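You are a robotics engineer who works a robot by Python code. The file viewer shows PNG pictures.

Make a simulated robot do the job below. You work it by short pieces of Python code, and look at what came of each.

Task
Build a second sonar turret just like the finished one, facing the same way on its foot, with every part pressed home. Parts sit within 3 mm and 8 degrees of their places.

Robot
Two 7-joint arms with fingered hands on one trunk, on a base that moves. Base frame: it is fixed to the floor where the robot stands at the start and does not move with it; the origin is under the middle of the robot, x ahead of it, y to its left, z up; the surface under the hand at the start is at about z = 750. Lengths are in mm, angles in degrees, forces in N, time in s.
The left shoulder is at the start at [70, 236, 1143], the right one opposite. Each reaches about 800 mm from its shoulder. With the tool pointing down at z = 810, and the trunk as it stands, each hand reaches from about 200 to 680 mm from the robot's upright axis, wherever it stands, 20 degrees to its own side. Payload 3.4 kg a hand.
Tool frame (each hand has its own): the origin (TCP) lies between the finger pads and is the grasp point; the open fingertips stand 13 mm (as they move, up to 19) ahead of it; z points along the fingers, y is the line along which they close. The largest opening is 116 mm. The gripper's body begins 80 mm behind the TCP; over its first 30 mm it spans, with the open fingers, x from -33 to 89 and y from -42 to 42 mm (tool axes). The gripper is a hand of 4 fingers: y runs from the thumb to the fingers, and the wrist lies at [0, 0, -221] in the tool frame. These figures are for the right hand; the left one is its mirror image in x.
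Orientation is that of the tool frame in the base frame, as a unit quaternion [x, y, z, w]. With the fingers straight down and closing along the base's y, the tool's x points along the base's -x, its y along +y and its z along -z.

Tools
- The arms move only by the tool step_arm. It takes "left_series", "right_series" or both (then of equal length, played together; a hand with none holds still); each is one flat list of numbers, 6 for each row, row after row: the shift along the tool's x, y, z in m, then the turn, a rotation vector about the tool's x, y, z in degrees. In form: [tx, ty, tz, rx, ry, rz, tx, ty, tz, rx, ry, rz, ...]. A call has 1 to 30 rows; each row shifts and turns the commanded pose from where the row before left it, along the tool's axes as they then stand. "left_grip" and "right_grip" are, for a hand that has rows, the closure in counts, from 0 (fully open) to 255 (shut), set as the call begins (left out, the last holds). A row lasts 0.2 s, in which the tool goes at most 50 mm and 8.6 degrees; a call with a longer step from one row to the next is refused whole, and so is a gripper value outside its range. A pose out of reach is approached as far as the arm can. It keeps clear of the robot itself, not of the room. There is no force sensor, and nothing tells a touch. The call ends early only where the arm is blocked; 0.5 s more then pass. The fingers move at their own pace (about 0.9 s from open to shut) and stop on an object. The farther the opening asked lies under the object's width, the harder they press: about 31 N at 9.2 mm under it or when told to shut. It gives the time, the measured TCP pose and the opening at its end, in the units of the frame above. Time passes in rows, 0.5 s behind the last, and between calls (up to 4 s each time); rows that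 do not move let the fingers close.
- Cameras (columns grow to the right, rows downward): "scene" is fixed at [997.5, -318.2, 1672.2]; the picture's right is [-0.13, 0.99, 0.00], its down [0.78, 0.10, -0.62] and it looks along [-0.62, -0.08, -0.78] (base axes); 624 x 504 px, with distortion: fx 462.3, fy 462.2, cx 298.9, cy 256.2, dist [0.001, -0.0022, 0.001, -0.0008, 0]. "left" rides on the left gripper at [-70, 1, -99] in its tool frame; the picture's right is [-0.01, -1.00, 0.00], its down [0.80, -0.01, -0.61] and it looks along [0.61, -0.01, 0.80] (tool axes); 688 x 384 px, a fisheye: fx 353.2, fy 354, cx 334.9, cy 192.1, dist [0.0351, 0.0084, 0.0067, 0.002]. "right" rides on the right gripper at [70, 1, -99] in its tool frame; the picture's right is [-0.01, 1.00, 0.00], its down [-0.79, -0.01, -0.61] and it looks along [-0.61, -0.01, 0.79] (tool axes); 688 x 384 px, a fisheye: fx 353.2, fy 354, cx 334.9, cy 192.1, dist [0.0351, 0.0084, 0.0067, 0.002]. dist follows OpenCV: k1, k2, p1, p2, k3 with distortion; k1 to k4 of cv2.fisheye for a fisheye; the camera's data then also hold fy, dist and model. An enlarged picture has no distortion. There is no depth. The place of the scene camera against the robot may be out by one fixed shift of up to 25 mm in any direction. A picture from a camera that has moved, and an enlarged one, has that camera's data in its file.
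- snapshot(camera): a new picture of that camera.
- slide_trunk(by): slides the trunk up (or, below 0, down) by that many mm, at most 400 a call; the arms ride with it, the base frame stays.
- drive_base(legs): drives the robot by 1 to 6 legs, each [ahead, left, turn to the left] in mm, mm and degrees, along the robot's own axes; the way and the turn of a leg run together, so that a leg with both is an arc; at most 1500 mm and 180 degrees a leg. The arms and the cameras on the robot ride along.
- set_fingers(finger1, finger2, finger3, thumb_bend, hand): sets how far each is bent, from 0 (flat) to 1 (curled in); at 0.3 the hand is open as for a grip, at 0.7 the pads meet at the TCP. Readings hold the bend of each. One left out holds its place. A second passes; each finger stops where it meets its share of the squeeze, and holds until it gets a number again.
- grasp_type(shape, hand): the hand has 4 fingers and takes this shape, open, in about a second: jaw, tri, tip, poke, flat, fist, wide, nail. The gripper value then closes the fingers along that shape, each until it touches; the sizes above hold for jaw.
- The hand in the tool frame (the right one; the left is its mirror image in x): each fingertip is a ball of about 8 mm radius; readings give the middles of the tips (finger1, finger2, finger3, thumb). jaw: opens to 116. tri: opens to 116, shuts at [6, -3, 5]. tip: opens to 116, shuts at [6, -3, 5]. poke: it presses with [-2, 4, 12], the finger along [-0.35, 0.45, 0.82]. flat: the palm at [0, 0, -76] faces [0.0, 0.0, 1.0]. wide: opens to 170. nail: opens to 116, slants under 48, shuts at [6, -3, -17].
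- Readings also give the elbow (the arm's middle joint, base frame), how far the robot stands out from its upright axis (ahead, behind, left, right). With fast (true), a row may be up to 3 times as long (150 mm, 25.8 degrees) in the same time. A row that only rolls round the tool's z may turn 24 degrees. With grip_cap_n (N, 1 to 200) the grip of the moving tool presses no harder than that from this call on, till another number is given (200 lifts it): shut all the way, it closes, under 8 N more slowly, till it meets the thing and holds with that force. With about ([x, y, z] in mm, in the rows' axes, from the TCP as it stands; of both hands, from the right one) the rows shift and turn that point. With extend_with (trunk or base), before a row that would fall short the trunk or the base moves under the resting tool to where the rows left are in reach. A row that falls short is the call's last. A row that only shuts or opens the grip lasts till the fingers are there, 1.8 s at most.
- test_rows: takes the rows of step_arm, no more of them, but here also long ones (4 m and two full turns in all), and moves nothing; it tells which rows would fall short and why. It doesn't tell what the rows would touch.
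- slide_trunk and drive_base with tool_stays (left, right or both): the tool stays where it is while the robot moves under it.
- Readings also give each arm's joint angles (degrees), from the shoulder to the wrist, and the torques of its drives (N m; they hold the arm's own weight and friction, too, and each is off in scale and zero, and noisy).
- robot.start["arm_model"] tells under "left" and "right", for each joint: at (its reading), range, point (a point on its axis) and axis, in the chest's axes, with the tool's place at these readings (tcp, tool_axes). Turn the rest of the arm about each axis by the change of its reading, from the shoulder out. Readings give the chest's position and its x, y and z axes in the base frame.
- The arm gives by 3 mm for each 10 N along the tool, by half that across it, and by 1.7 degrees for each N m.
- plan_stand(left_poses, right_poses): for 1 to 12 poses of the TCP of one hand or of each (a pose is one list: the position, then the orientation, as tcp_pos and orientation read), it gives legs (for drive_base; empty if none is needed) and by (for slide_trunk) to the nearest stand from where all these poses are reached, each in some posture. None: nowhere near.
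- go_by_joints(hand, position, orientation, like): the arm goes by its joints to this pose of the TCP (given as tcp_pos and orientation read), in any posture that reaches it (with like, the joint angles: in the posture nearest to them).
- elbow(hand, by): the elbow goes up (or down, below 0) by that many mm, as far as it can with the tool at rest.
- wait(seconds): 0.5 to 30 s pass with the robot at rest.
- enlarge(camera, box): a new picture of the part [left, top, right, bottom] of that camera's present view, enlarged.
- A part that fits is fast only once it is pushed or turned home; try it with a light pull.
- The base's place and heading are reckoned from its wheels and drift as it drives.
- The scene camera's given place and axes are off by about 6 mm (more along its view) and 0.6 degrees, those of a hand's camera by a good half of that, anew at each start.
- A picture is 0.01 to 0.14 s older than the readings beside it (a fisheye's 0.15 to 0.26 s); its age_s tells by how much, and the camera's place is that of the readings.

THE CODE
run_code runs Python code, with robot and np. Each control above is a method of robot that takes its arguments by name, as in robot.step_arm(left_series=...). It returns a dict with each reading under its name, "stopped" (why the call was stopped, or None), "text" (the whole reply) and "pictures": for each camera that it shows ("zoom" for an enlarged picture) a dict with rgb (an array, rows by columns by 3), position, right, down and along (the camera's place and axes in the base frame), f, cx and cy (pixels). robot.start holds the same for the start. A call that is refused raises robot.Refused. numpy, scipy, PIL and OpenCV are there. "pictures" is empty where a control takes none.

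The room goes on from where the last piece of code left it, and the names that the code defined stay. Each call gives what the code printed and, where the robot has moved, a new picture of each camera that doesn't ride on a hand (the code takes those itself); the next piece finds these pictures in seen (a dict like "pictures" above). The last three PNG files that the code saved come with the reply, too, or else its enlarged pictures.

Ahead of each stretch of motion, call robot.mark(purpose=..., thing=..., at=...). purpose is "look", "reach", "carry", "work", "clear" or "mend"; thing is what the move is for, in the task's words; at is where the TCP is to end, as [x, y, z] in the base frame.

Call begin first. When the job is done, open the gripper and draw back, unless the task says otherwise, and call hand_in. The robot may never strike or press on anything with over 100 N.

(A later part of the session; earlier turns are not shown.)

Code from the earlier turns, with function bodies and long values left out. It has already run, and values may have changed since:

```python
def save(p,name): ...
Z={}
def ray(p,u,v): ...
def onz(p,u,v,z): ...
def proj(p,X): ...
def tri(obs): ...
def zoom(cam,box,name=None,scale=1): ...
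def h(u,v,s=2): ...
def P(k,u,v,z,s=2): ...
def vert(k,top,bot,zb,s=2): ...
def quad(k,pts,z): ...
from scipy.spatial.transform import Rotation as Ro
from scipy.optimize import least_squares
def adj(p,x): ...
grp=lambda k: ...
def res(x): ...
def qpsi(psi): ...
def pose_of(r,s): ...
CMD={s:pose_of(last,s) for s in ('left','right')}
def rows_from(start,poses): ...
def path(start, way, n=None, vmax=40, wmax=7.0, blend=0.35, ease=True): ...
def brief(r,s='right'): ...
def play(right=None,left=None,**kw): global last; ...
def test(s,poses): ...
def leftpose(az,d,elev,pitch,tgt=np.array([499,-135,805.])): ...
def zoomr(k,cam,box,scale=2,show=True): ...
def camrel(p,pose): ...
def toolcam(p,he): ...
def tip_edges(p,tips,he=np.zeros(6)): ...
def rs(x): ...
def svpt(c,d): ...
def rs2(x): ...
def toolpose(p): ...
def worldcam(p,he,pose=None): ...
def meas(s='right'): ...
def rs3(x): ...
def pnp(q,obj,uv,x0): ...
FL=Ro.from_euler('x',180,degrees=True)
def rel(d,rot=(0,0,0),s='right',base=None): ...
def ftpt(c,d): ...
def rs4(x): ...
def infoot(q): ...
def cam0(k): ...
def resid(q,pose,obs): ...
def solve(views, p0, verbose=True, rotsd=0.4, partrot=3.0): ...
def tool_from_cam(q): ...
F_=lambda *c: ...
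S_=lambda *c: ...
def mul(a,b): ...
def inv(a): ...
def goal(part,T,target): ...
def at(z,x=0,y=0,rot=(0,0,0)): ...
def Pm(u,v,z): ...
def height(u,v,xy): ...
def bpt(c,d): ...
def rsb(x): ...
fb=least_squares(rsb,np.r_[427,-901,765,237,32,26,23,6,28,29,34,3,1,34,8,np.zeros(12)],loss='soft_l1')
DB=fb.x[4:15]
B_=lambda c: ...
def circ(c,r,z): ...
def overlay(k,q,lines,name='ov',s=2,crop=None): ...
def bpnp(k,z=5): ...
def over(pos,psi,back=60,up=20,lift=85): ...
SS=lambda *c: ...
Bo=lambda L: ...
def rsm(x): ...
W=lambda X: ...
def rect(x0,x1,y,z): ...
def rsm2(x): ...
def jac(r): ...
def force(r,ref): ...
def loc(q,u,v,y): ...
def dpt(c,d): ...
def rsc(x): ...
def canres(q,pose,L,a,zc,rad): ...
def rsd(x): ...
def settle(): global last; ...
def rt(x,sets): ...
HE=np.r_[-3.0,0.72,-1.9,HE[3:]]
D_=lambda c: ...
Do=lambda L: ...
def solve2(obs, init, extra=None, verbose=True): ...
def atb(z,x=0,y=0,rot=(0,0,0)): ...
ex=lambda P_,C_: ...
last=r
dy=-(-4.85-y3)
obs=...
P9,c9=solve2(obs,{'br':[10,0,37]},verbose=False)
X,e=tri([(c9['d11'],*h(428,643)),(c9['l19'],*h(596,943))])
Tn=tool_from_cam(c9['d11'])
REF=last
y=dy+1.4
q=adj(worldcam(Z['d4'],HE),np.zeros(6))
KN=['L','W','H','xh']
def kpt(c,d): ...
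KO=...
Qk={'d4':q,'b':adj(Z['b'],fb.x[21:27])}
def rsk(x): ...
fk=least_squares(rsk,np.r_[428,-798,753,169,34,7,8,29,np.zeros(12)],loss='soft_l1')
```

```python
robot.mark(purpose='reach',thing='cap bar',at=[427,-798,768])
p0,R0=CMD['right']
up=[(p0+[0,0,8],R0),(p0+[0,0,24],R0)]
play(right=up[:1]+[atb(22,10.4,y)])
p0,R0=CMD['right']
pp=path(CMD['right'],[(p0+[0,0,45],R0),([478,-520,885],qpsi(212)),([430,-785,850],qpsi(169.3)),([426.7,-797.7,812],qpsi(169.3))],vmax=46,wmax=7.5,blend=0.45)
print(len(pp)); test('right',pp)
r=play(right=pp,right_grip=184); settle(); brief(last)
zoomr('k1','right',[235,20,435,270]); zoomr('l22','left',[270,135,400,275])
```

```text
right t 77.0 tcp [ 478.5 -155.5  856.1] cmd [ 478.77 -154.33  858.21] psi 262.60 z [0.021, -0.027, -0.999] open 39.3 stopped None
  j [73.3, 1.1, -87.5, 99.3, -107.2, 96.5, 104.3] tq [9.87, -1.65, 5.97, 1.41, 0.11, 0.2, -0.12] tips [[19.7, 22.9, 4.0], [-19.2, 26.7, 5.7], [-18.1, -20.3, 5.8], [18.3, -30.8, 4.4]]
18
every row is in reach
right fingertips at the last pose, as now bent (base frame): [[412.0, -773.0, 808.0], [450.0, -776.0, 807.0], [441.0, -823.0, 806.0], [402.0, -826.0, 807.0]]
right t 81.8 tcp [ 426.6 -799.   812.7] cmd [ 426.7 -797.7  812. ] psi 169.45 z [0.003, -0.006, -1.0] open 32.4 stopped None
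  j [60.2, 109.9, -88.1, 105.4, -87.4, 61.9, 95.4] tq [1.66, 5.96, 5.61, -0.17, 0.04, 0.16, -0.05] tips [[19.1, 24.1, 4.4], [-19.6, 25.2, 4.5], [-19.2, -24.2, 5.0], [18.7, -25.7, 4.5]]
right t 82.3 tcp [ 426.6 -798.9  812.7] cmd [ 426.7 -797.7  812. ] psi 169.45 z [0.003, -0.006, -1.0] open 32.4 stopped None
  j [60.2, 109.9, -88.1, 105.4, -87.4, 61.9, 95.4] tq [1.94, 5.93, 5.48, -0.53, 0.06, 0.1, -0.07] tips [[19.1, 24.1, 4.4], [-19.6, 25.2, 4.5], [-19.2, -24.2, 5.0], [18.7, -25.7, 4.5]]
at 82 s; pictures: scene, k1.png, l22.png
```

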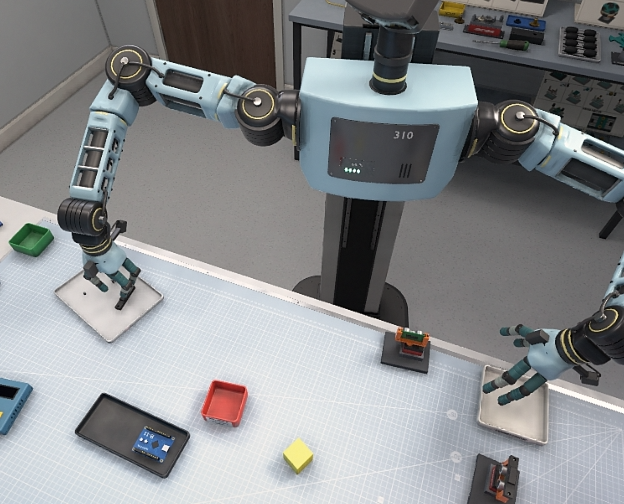

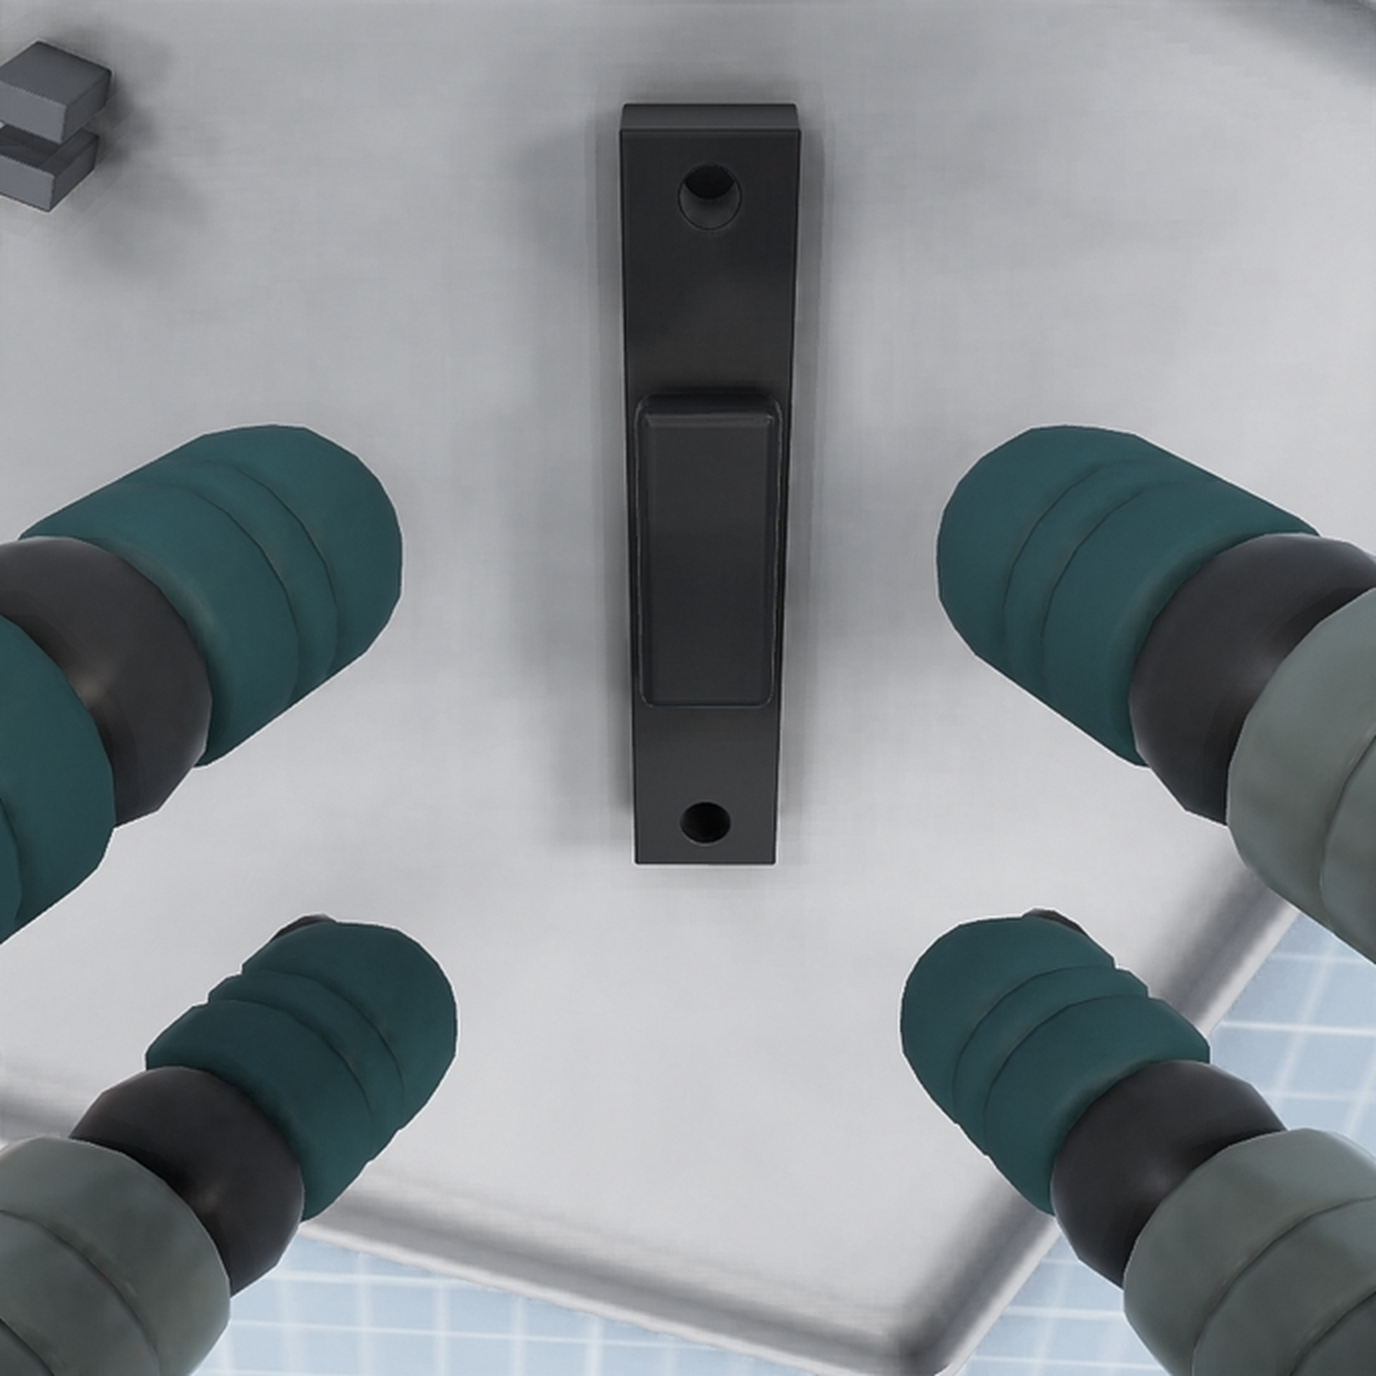

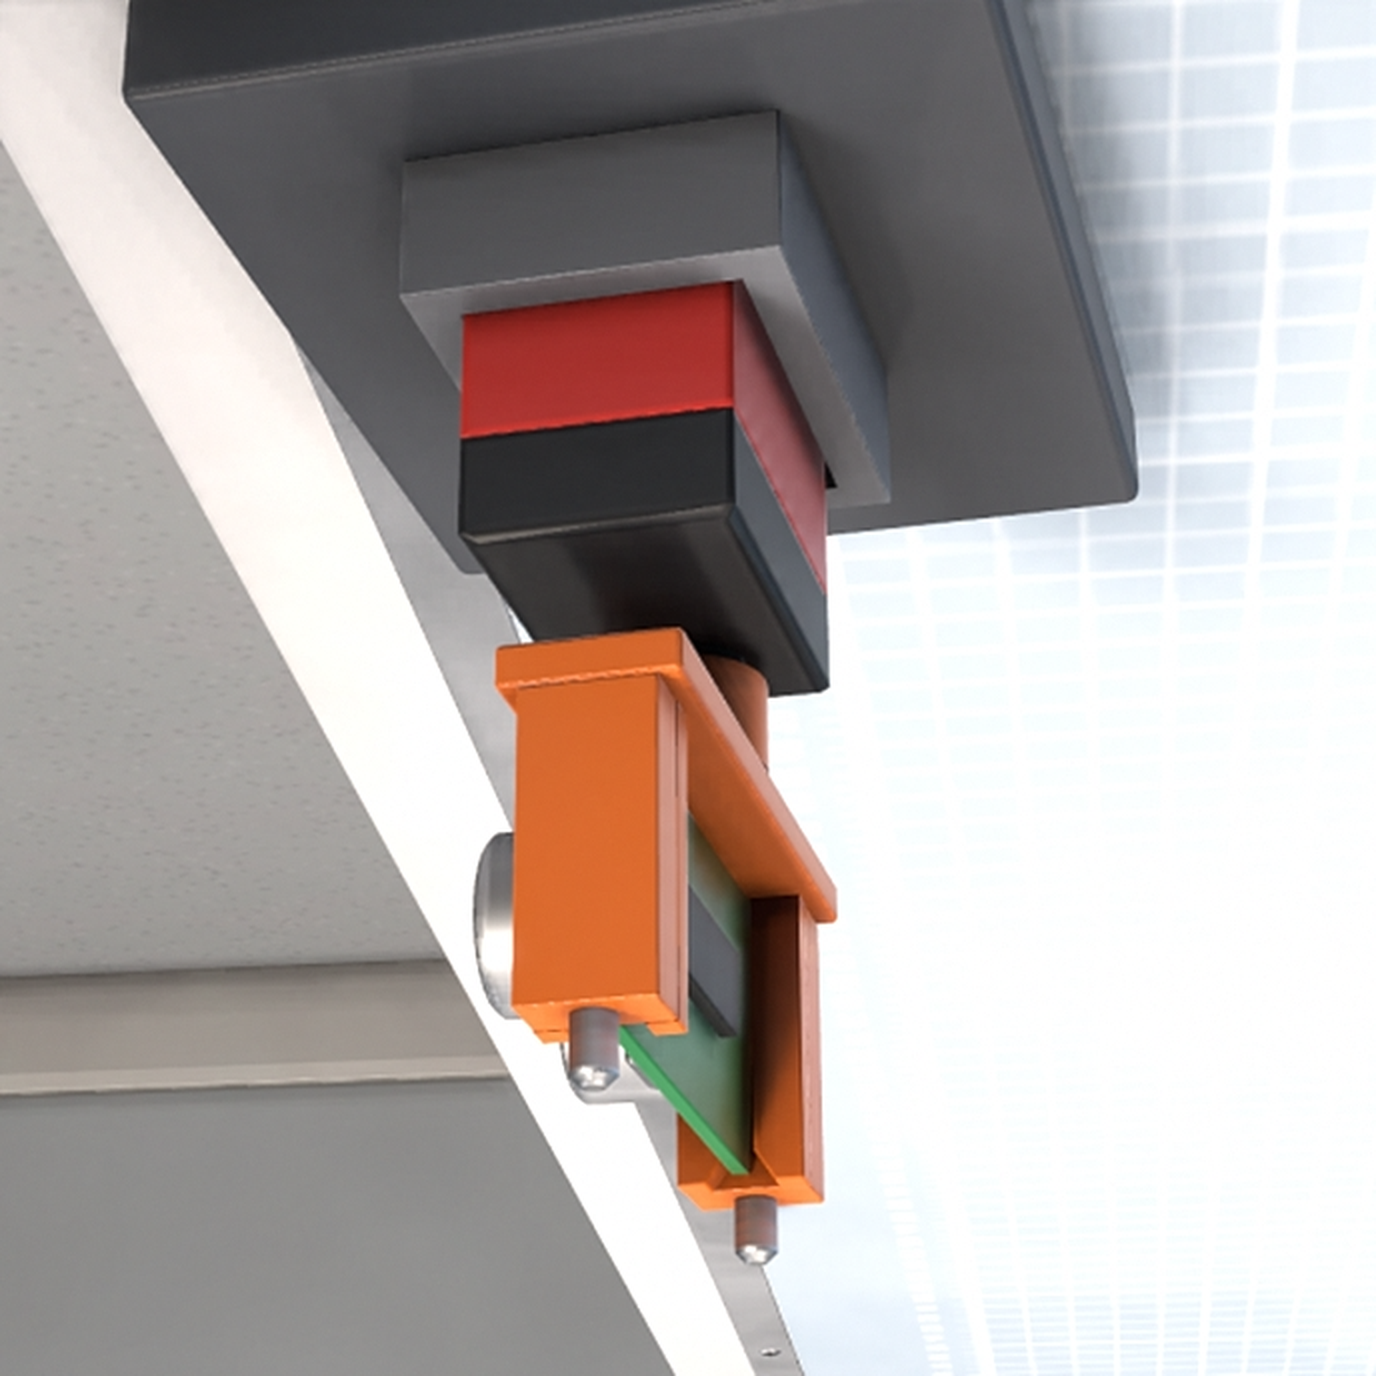

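```python
KO['k1']=[('L W H',619,130),('L -W H',801,130),('-L W H',635,865),('-L -W H',776,865),('L W 0',623,104),('L -W 0',797,104),('xh 0 H',710,197),('-xh 0 H',705,822)]
Qk['k1']=worldcam(Z['k1'],HE)
def rsk(x):
    r=[]
    for i,k in enumerate(KO):
        qq=adj(Qk[k],x[8+6*i:14+6*i])
        for c,u,v in KO[k]: r+=list((proj(qq,x[:3]+Ro.from_euler('z',x[3],degrees=True).apply(kpt(c,x[4:8])))[0]-h(u,v))/0.7)
        r+=list(x[8+6*i:11+6*i]/(1,2,0.7)[i])+list(x[11+6*i:14+6*i]/0.25)
    return np.r_[r,(x[7]-DB[5])/0.05]
fk=least_squares(rsk,np.r_[fk.x[:8],np.zeros(18)],loss='soft_l1'); DK=fk.x[4:8]; print(fk.x[:8],fk.x[8:].reshape(3,6),np.abs(fk.fun).max())
K_=lambda c:kpt(c,DK); Ko=lambda L:[(K_(c),u,v) for c,u,v in L]
Tk=tool_from_cam(adj(Qk['k1'],fk.x[20:26])); kt=mul(inv(Tk),(fk.x[:3],Ro.from_euler('z',fk.x[3],degrees=True))); print(kt[0],(kt[1]*FL.inv()).as_rotvec(degrees=True))
```

```text
[ 427.05 -796.91  756.7   169.08   33.88    6.95    8.6    28.94] [[ 0.28  0.62  0.12  0.09 -0.09  0.26]
 [-0.16 -0.33  0.49 -0.27 -0.09 -0.41]
 [-0.12 -0.23 -0.12 -0.11  0.01  0.05]] 2.484005105461782
[ 0.6   2.9  56.16] [-0.43  0.16  0.59]
at 82 s; pictures: none, as the robot has not moved
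```

```python
REF=last
g=rel([0.6,2.8,42.5],(0,0,0.55))
r=play(right=path(CMD['right'],[g],n=5)); settle(); print(force(last,REF))
zoomr('k2','right',[235,40,435,290])
```

```text
right t 83.8 tcp [ 426.  -796.9  769. ] cmd [ 426.63 -794.84  769.5 ] psi 169.09 z [0.004, -0.004, -1.0] open 32.4 stopped None
  j [57.2, 105.6, -92.3, 102.5, -88.8, 54.9, 97.3] tq [1.8, 6.07, 4.85, -0.41, -0.01, 0.05, -0.03] tips [[19.1, 24.1, 4.4], [-19.6, 25.2, 4.5], [-19.2, -24.2, 5.0], [18.7, -25.7, 4.5]]
[ 0.02 -0.45  1.36]
at 84 s; pictures: scene, k2.png
```

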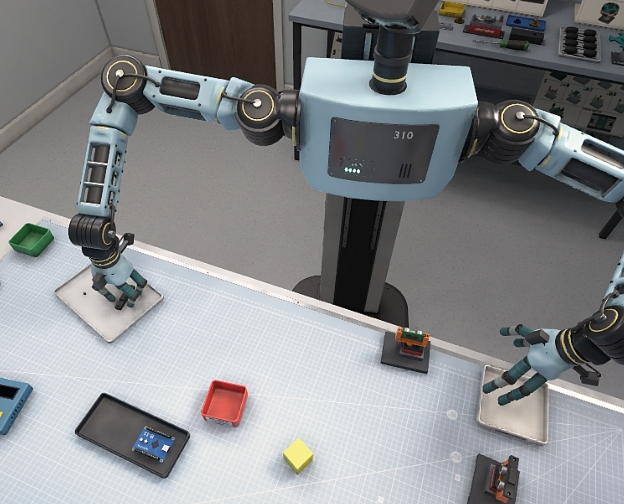

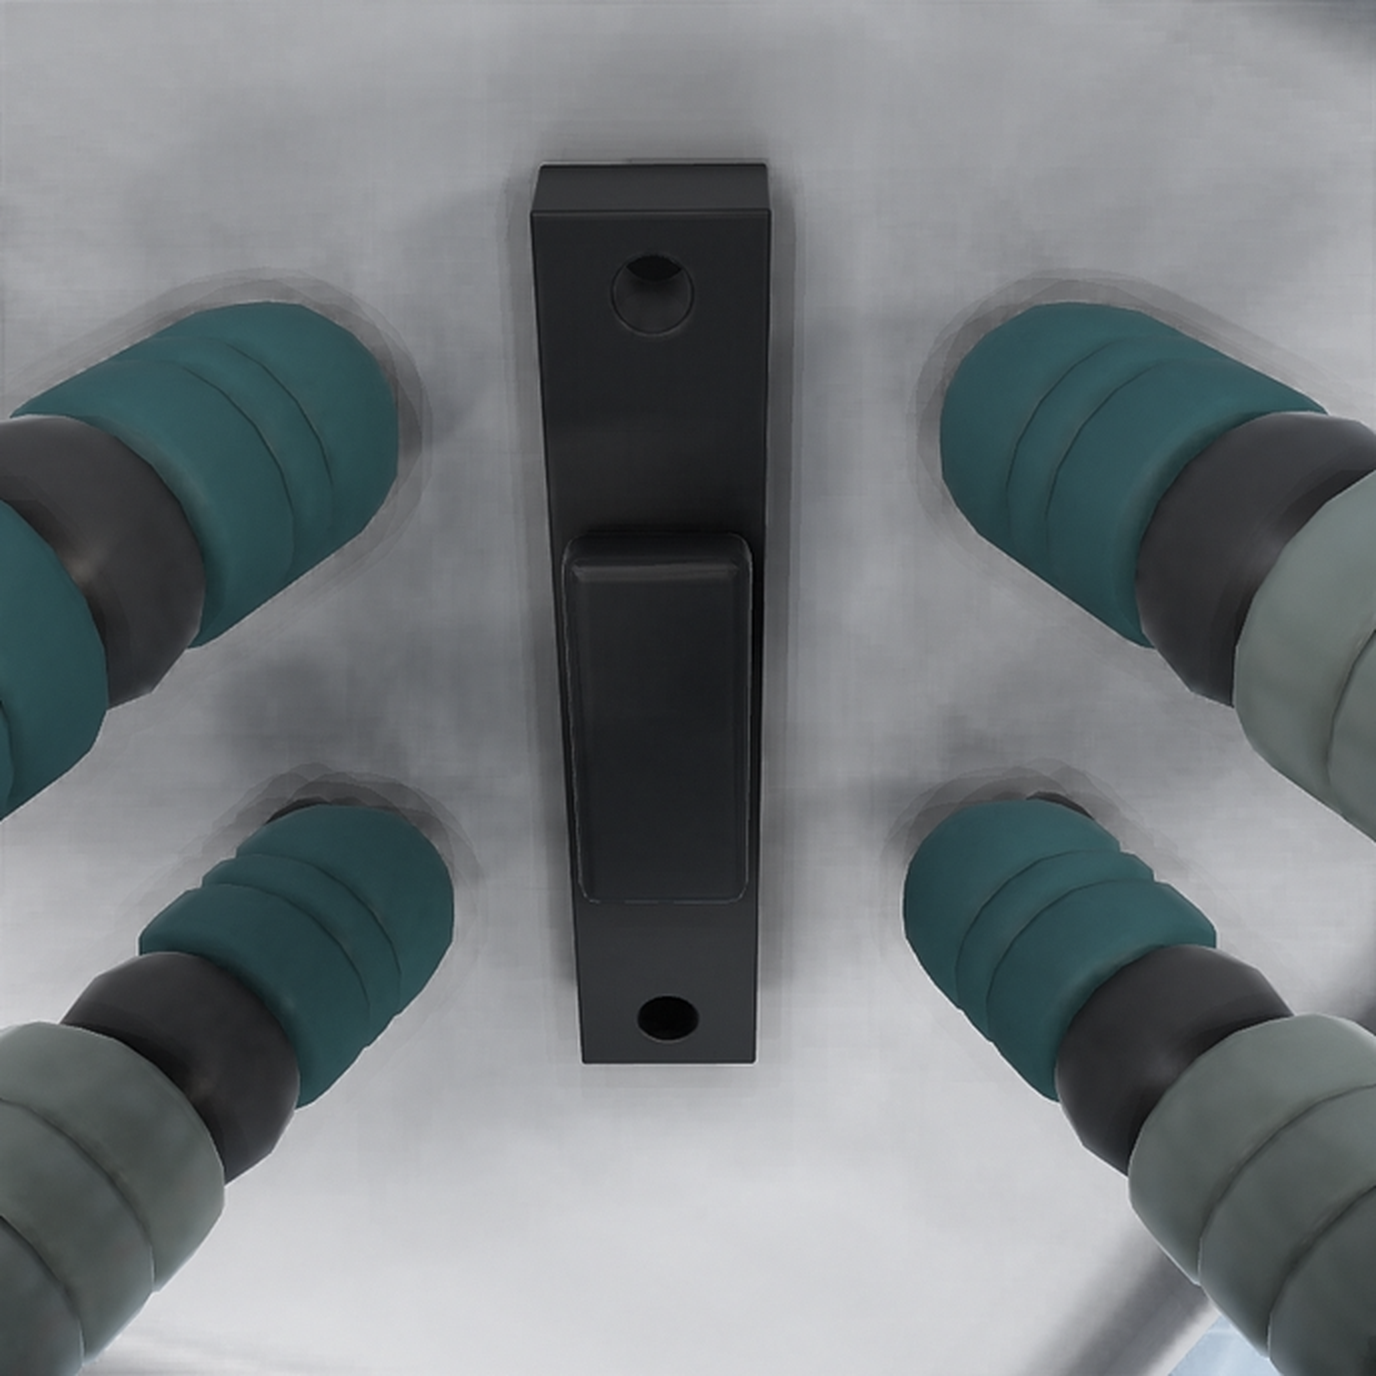

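```python
KO['k2']=[('L W H',530,212),('L -W H',771,210),('-L W H',582,1064),('-L -W H',756,1064),('L W 0',540,165),('L -W 0',767,163),('xh 0 H',652,295),('-xh 0 H',668,1018)]
def kpnp(k,z=14):
    t_,R_,e_=pnp(toolcam(Z[k],HE),[K_(c) for c,u,v in KO[k]],[(u,v) for c,u,v in KO[k]],([0,0,z],FL)); print(t_,(R_*FL.inv()).as_rotvec(degrees=True),e_); return t_,R_
kpnp('k2')
pc=proj(robot.snapshot(camera='left')['pictures']['left'],[427,-797,770])[0]; print(pc)
zoomr('lk','left',[pc[0]-28,pc[1]-20,pc[0]+28,pc[1]+20])
```

```text
[-1.21 -0.75 13.47] [-0.48  0.33  0.07] 0.3510937853818632
[401.46 289.24]
at 84 s; pictures: lk.png
```

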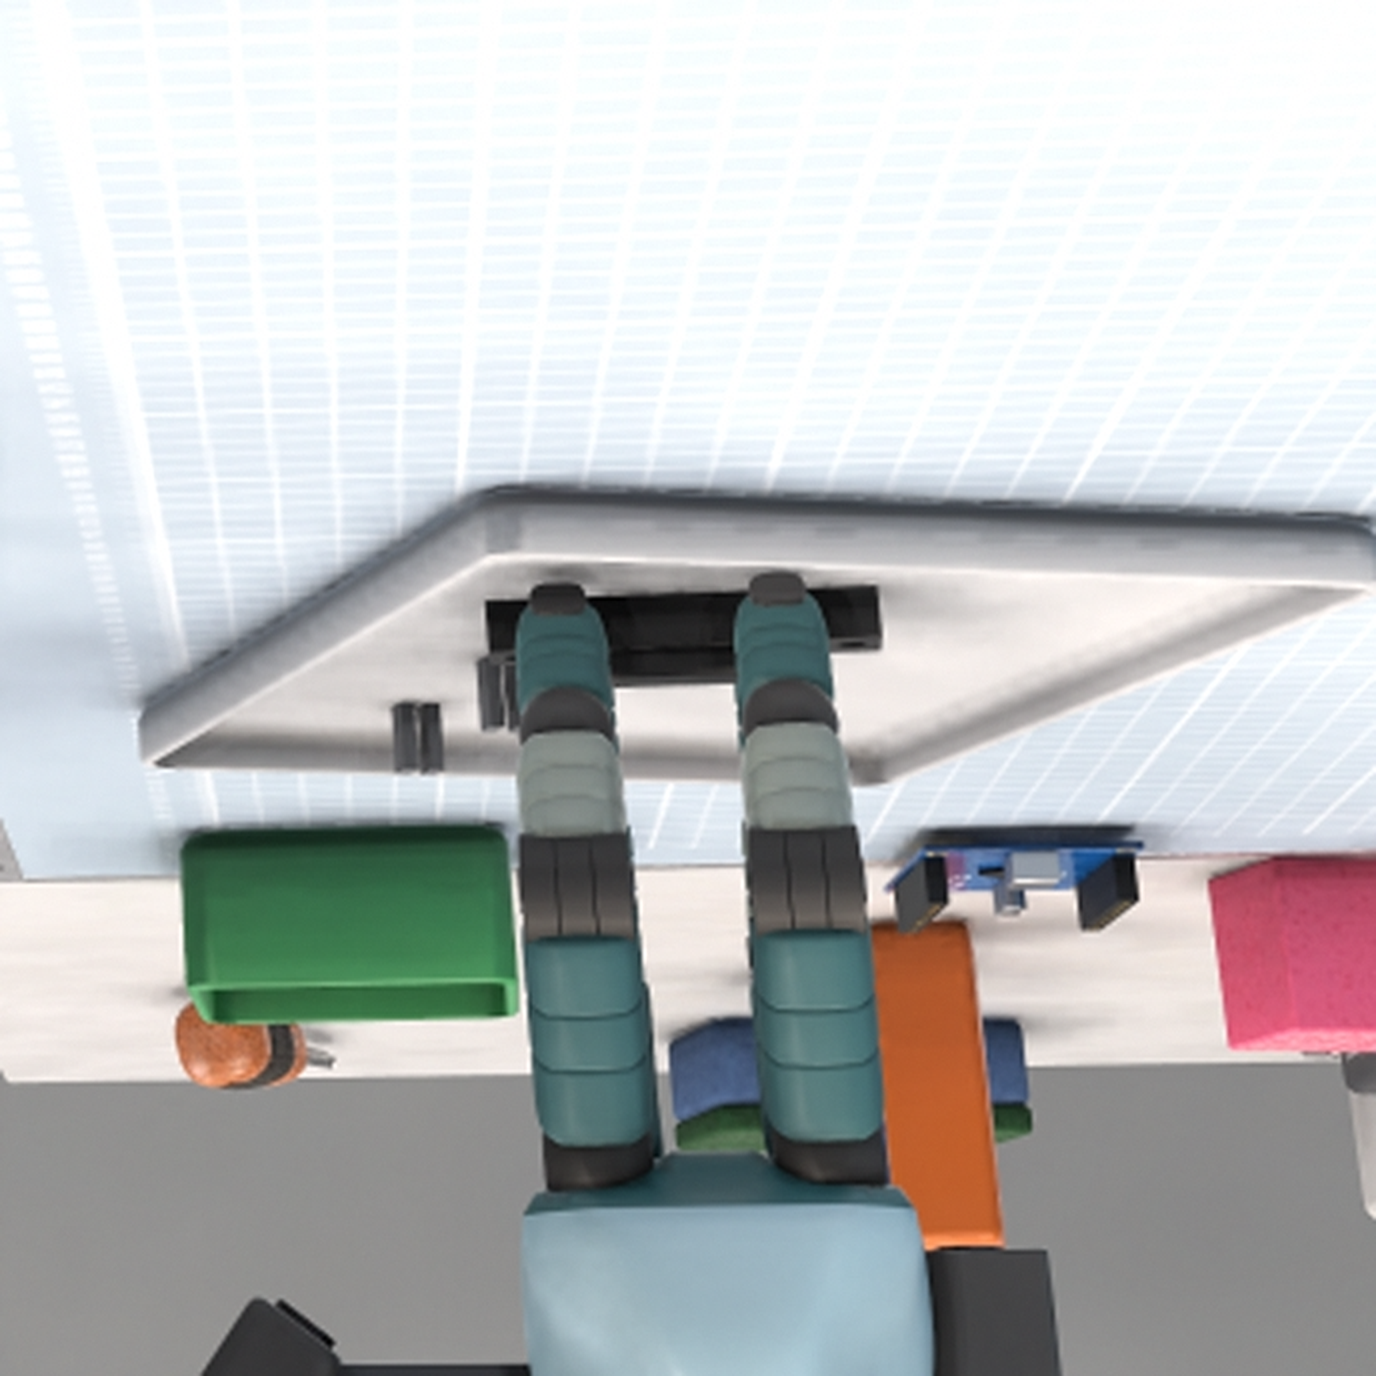

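```python
play(right=[rel([-1.3,-0.7,1.3],(-0.3,0,0))])
play(right=[CMD['right']],right_grip=255); settle(); brief(last)
zoomr('k3','right',[235,40,435,290])
```

```text
right t 85.0 tcp [ 427.5 -796.8  768.1] cmd [ 427.77 -795.78  768.2 ] psi 168.98 z [0.002, 0.002, -1.0] open 32.4 stopped None
  j [57.3, 105.1, -92.3, 101.6, -88.0, 55.1, 96.5] tq [1.89, 6.07, 4.9, -0.72, 0.11, 0.02, -0.11] tips [[19.1, 24.1, 4.4], [-19.6, 25.2, 4.5], [-19.2, -24.2, 5.0], [18.7, -25.7, 4.5]]
right t 86.8 tcp [ 428.  -795.7  772.1] cmd [ 427.77 -795.78  768.2 ] psi 168.86 z [0.004, 0.004, -1.0] open 9.2 stopped None
  j [57.5, 105.4, -92.0, 101.8, -87.8, 55.2, 96.4] tq [0.51, 5.15, 2.91, 0.14, -0.01, -0.03, -0.07] tips [[19.3, 9.2, 1.9], [-19.1, 9.7, 3.8], [-18.4, -5.9, 1.0], [18.7, -5.2, 0.6]]
right t 87.3 tcp [ 428.  -795.7  772.1] cmd [ 427.77 -795.78  768.2 ] psi 168.86 z [0.006, 0.003, -1.0] open 9.2 stopped None
  j [57.5, 105.4, -92.0, 101.8, -87.8, 55.2, 96.5] tq [0.74, 4.61, 3.01, -0.05, 0.09, 0.09, -0.11] tips [[19.3, 9.2, 1.9], [-19.1, 9.7, 3.8], [-18.4, -5.9, 1.0], [18.7, -5.2, 0.6]]
at 87 s; pictures: scene, k3.png
```

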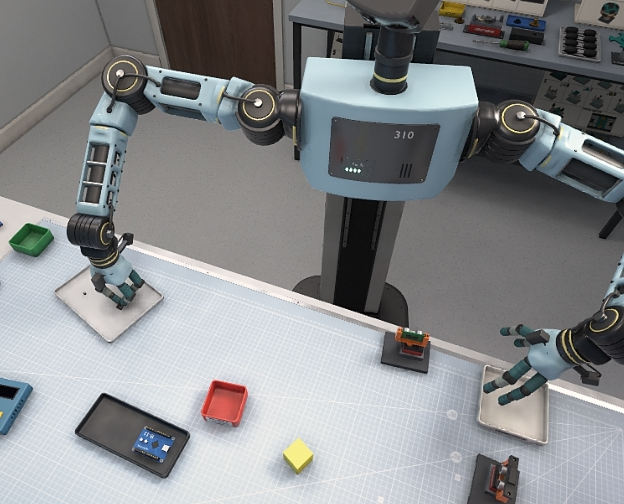

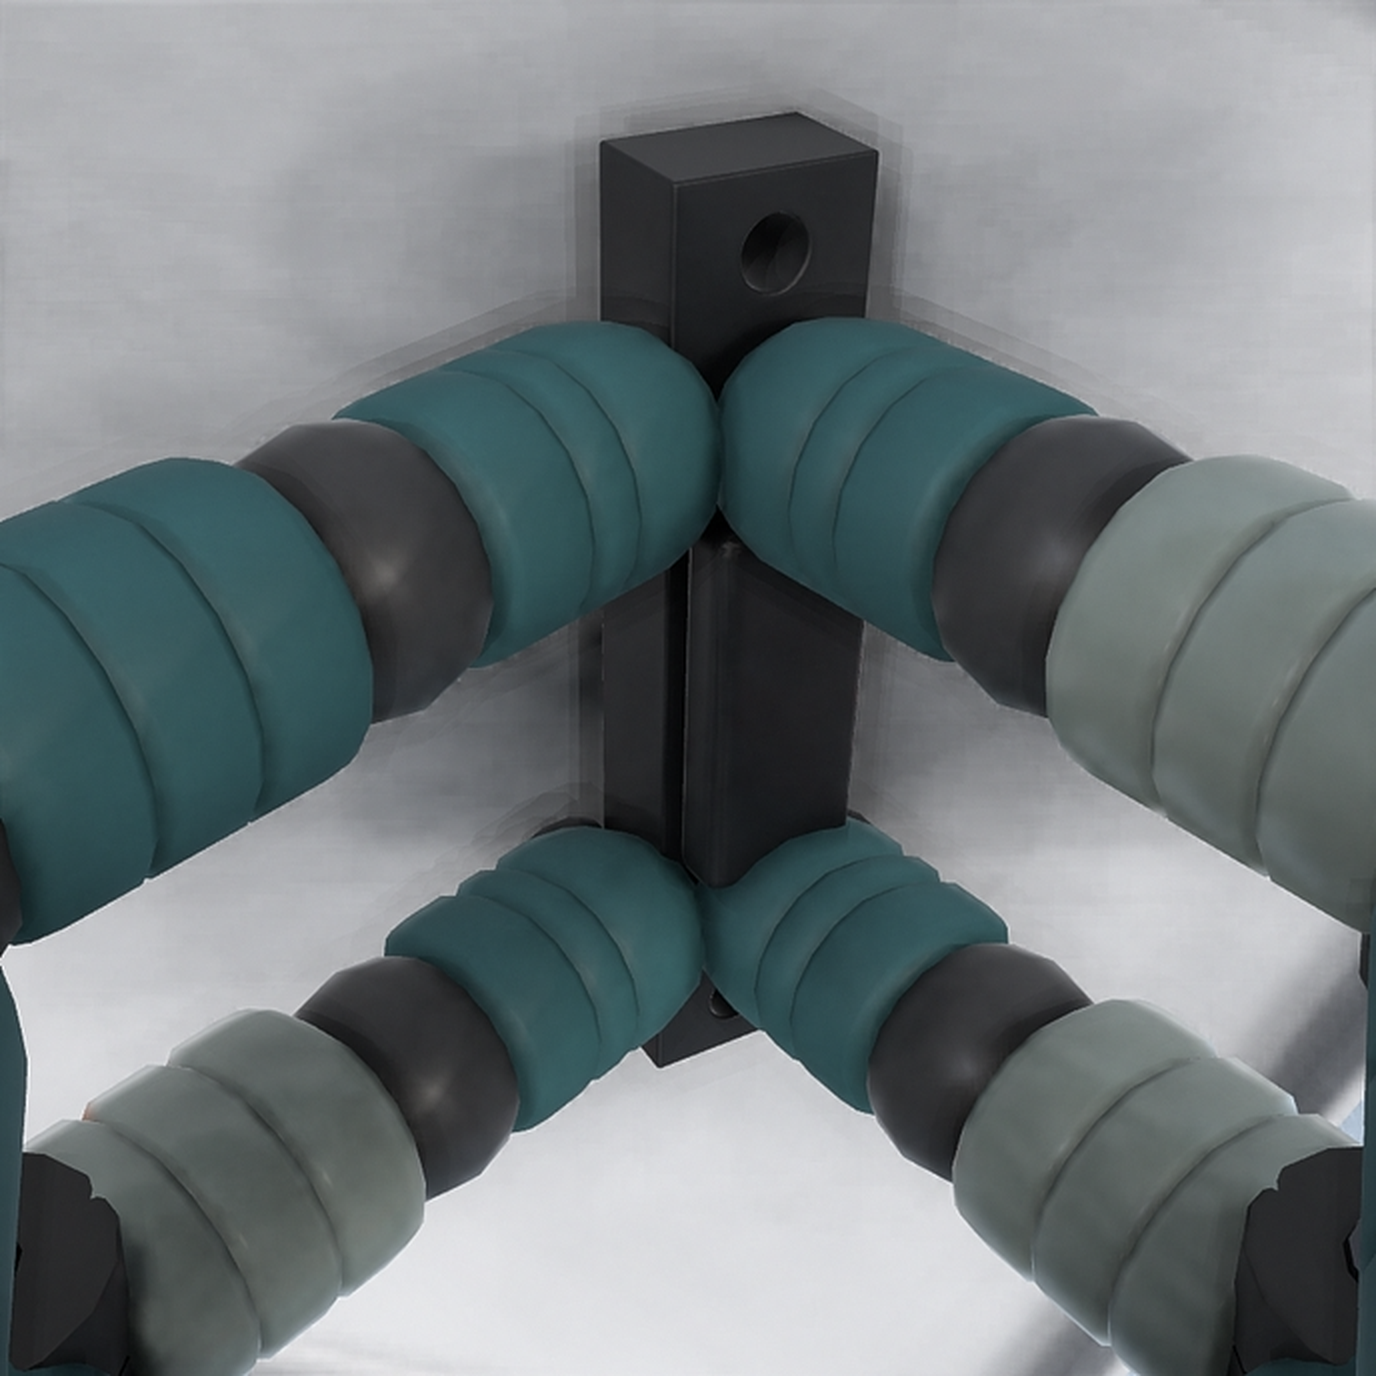

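```python
robot.mark(purpose='mend',thing='cap bar',at=[428,-796,778])
G0=CMD['right']
play(right=[rel([0,0,-z],base=G0) for z in (2,4,6,7.5,9)])
play(right=[rel([0,0,-z],base=G0) for z in (10,11)],right_grip=180); settle()
zoomr('k4','right',[235,40,435,290])
```

```text
right t 88.6 tcp [ 429.3 -796.6  777.3] cmd [ 427.76 -795.82  777.2 ] psi 168.86 z [0.002, 0.004, -1.0] open 8.8 stopped None
  j [57.6, 106.2, -91.2, 102.4, -87.6, 56.3, 96.2] tq [2.56, 6.89, 5.42, -0.35, 0.07, 0.16, -0.09] tips [[19.3, 9.2, 1.9], [-19.1, 9.7, 3.8], [-18.4, -5.9, 1.0], [18.7, -5.2, 0.6]]
right t 90.2 tcp [ 428.8 -798.2  779.8] cmd [ 427.76 -795.83  779.2 ] psi 168.86 z [0.002, 0.004, -1.0] open 33.4 stopped None
  j [57.6, 106.4, -91.0, 102.5, -87.5, 56.5, 96.1] tq [2.26, 6.37, 5.15, -0.45, 0.07, 0.09, -0.08] tips [[18.9, 24.9, 5.2], [-19.2, 24.3, 3.7], [-19.8, -25.5, 5.5], [18.8, -24.5, 4.2]]
at 91 s; pictures: scene, k4.png
```

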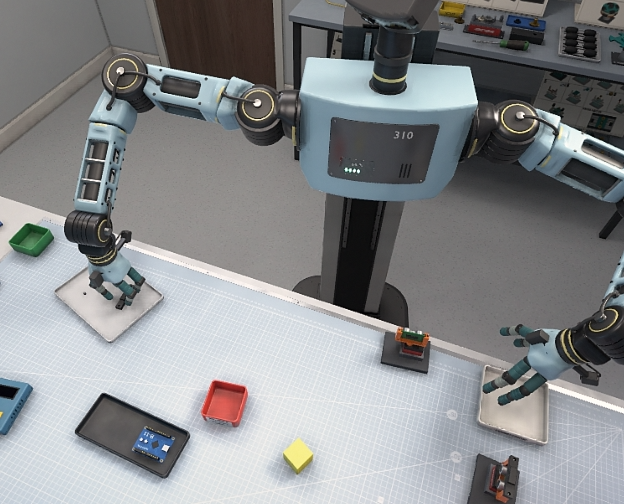

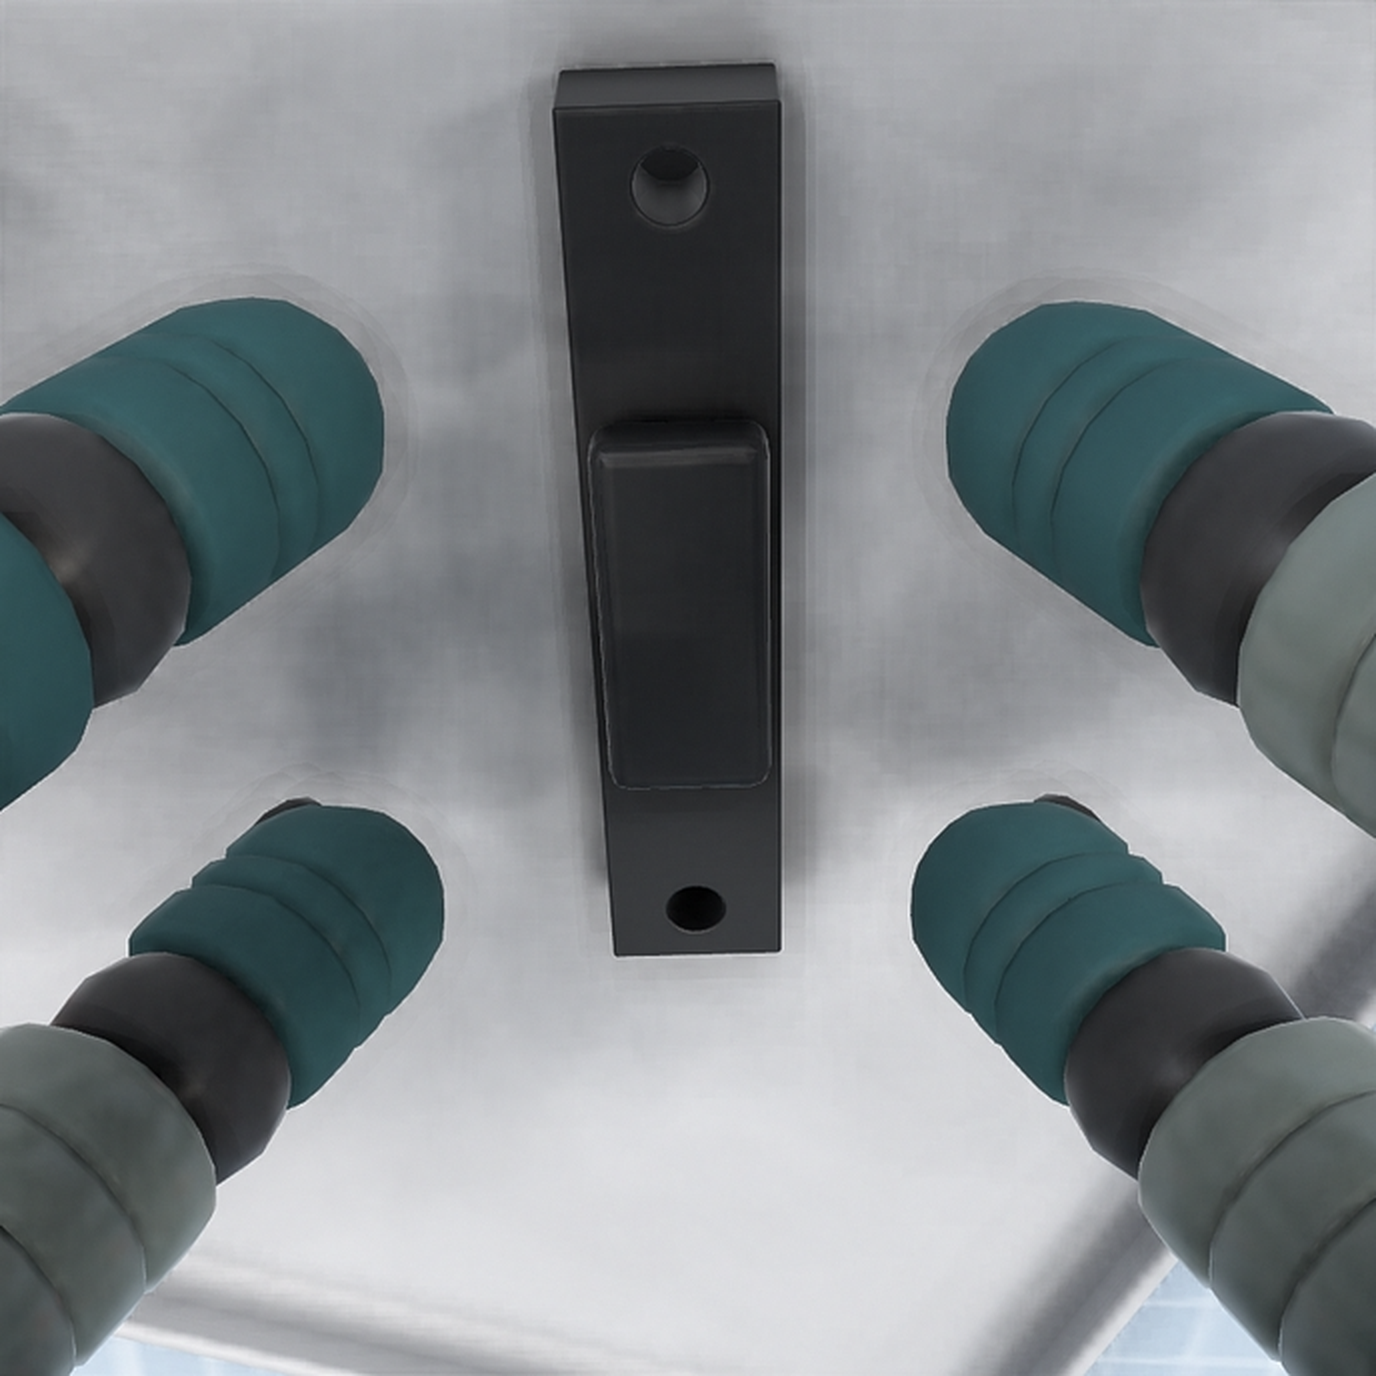

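```python
KO['k4']=[('L W H',553,110),('L -W H',780,101),('-L W H',614,956),('-L -W H',782,952),('L W 0',560,71),('L -W 0',775,64),('xh 0 H',670,186),('-xh 0 H',696,908)]
t_,R_=kpnp('k4',24); yaw=(R_*FL.inv()).as_rotvec(degrees=True)[2]
REF=last; G1=CMD['right']
robot.mark(purpose='mend',thing='cap bar',at=[428,-796,766])
play(right=[rel([t_[0],t_[1],z],(0.15,0,yaw),base=G1) for z in (5,10,12.5,13.8)],right_grip=198); settle(); print(force(last,REF)); brief(last)
zoomr('k5','right',[235,40,435,290]); zoomr('lk2','left',[pc[0]-18,pc[1]-13,pc[0]+18,pc[1]+13])
```

```text
[ 1.85  0.82 23.52] [ 0.07 -0.02 -1.19] 0.7507556969102325
right t 92.1 tcp [ 426.9 -796.6  767.4] cmd [ 426.12 -794.6   765.4 ] psi 170.02 z [-0.002, 0.0, -1.0] open 26.0 stopped None
  j [56.7, 105.2, -92.1, 101.8, -88.1, 54.5, 95.6] tq [0.47, 5.0, 3.35, 0.08, 0.11, 0.19, 0.0] tips [[18.7, 20.8, 5.1], [-17.9, 20.6, 4.5], [-19.3, -21.2, 5.9], [19.1, -20.9, 4.8]]
[-0.22 -0.42 -5.48]
right t 92.6 tcp [ 426.9 -796.4  767.2] cmd [ 426.12 -794.6   765.4 ] psi 170.02 z [0.0, 0.0, -1.0] open 26.7 stopped None
  j [56.6, 105.2, -92.1, 101.8, -88.0, 54.5, 95.6] tq [1.02, 5.73, 3.26, -0.05, 0.14, 0.14, -0.06] tips [[18.7, 20.8, 5.1], [-17.9, 20.6, 4.5], [-19.3, -21.2, 5.9], [19.1, -20.9, 4.8]]
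at 93 s; pictures: scene, k5.png, lk2.png
```

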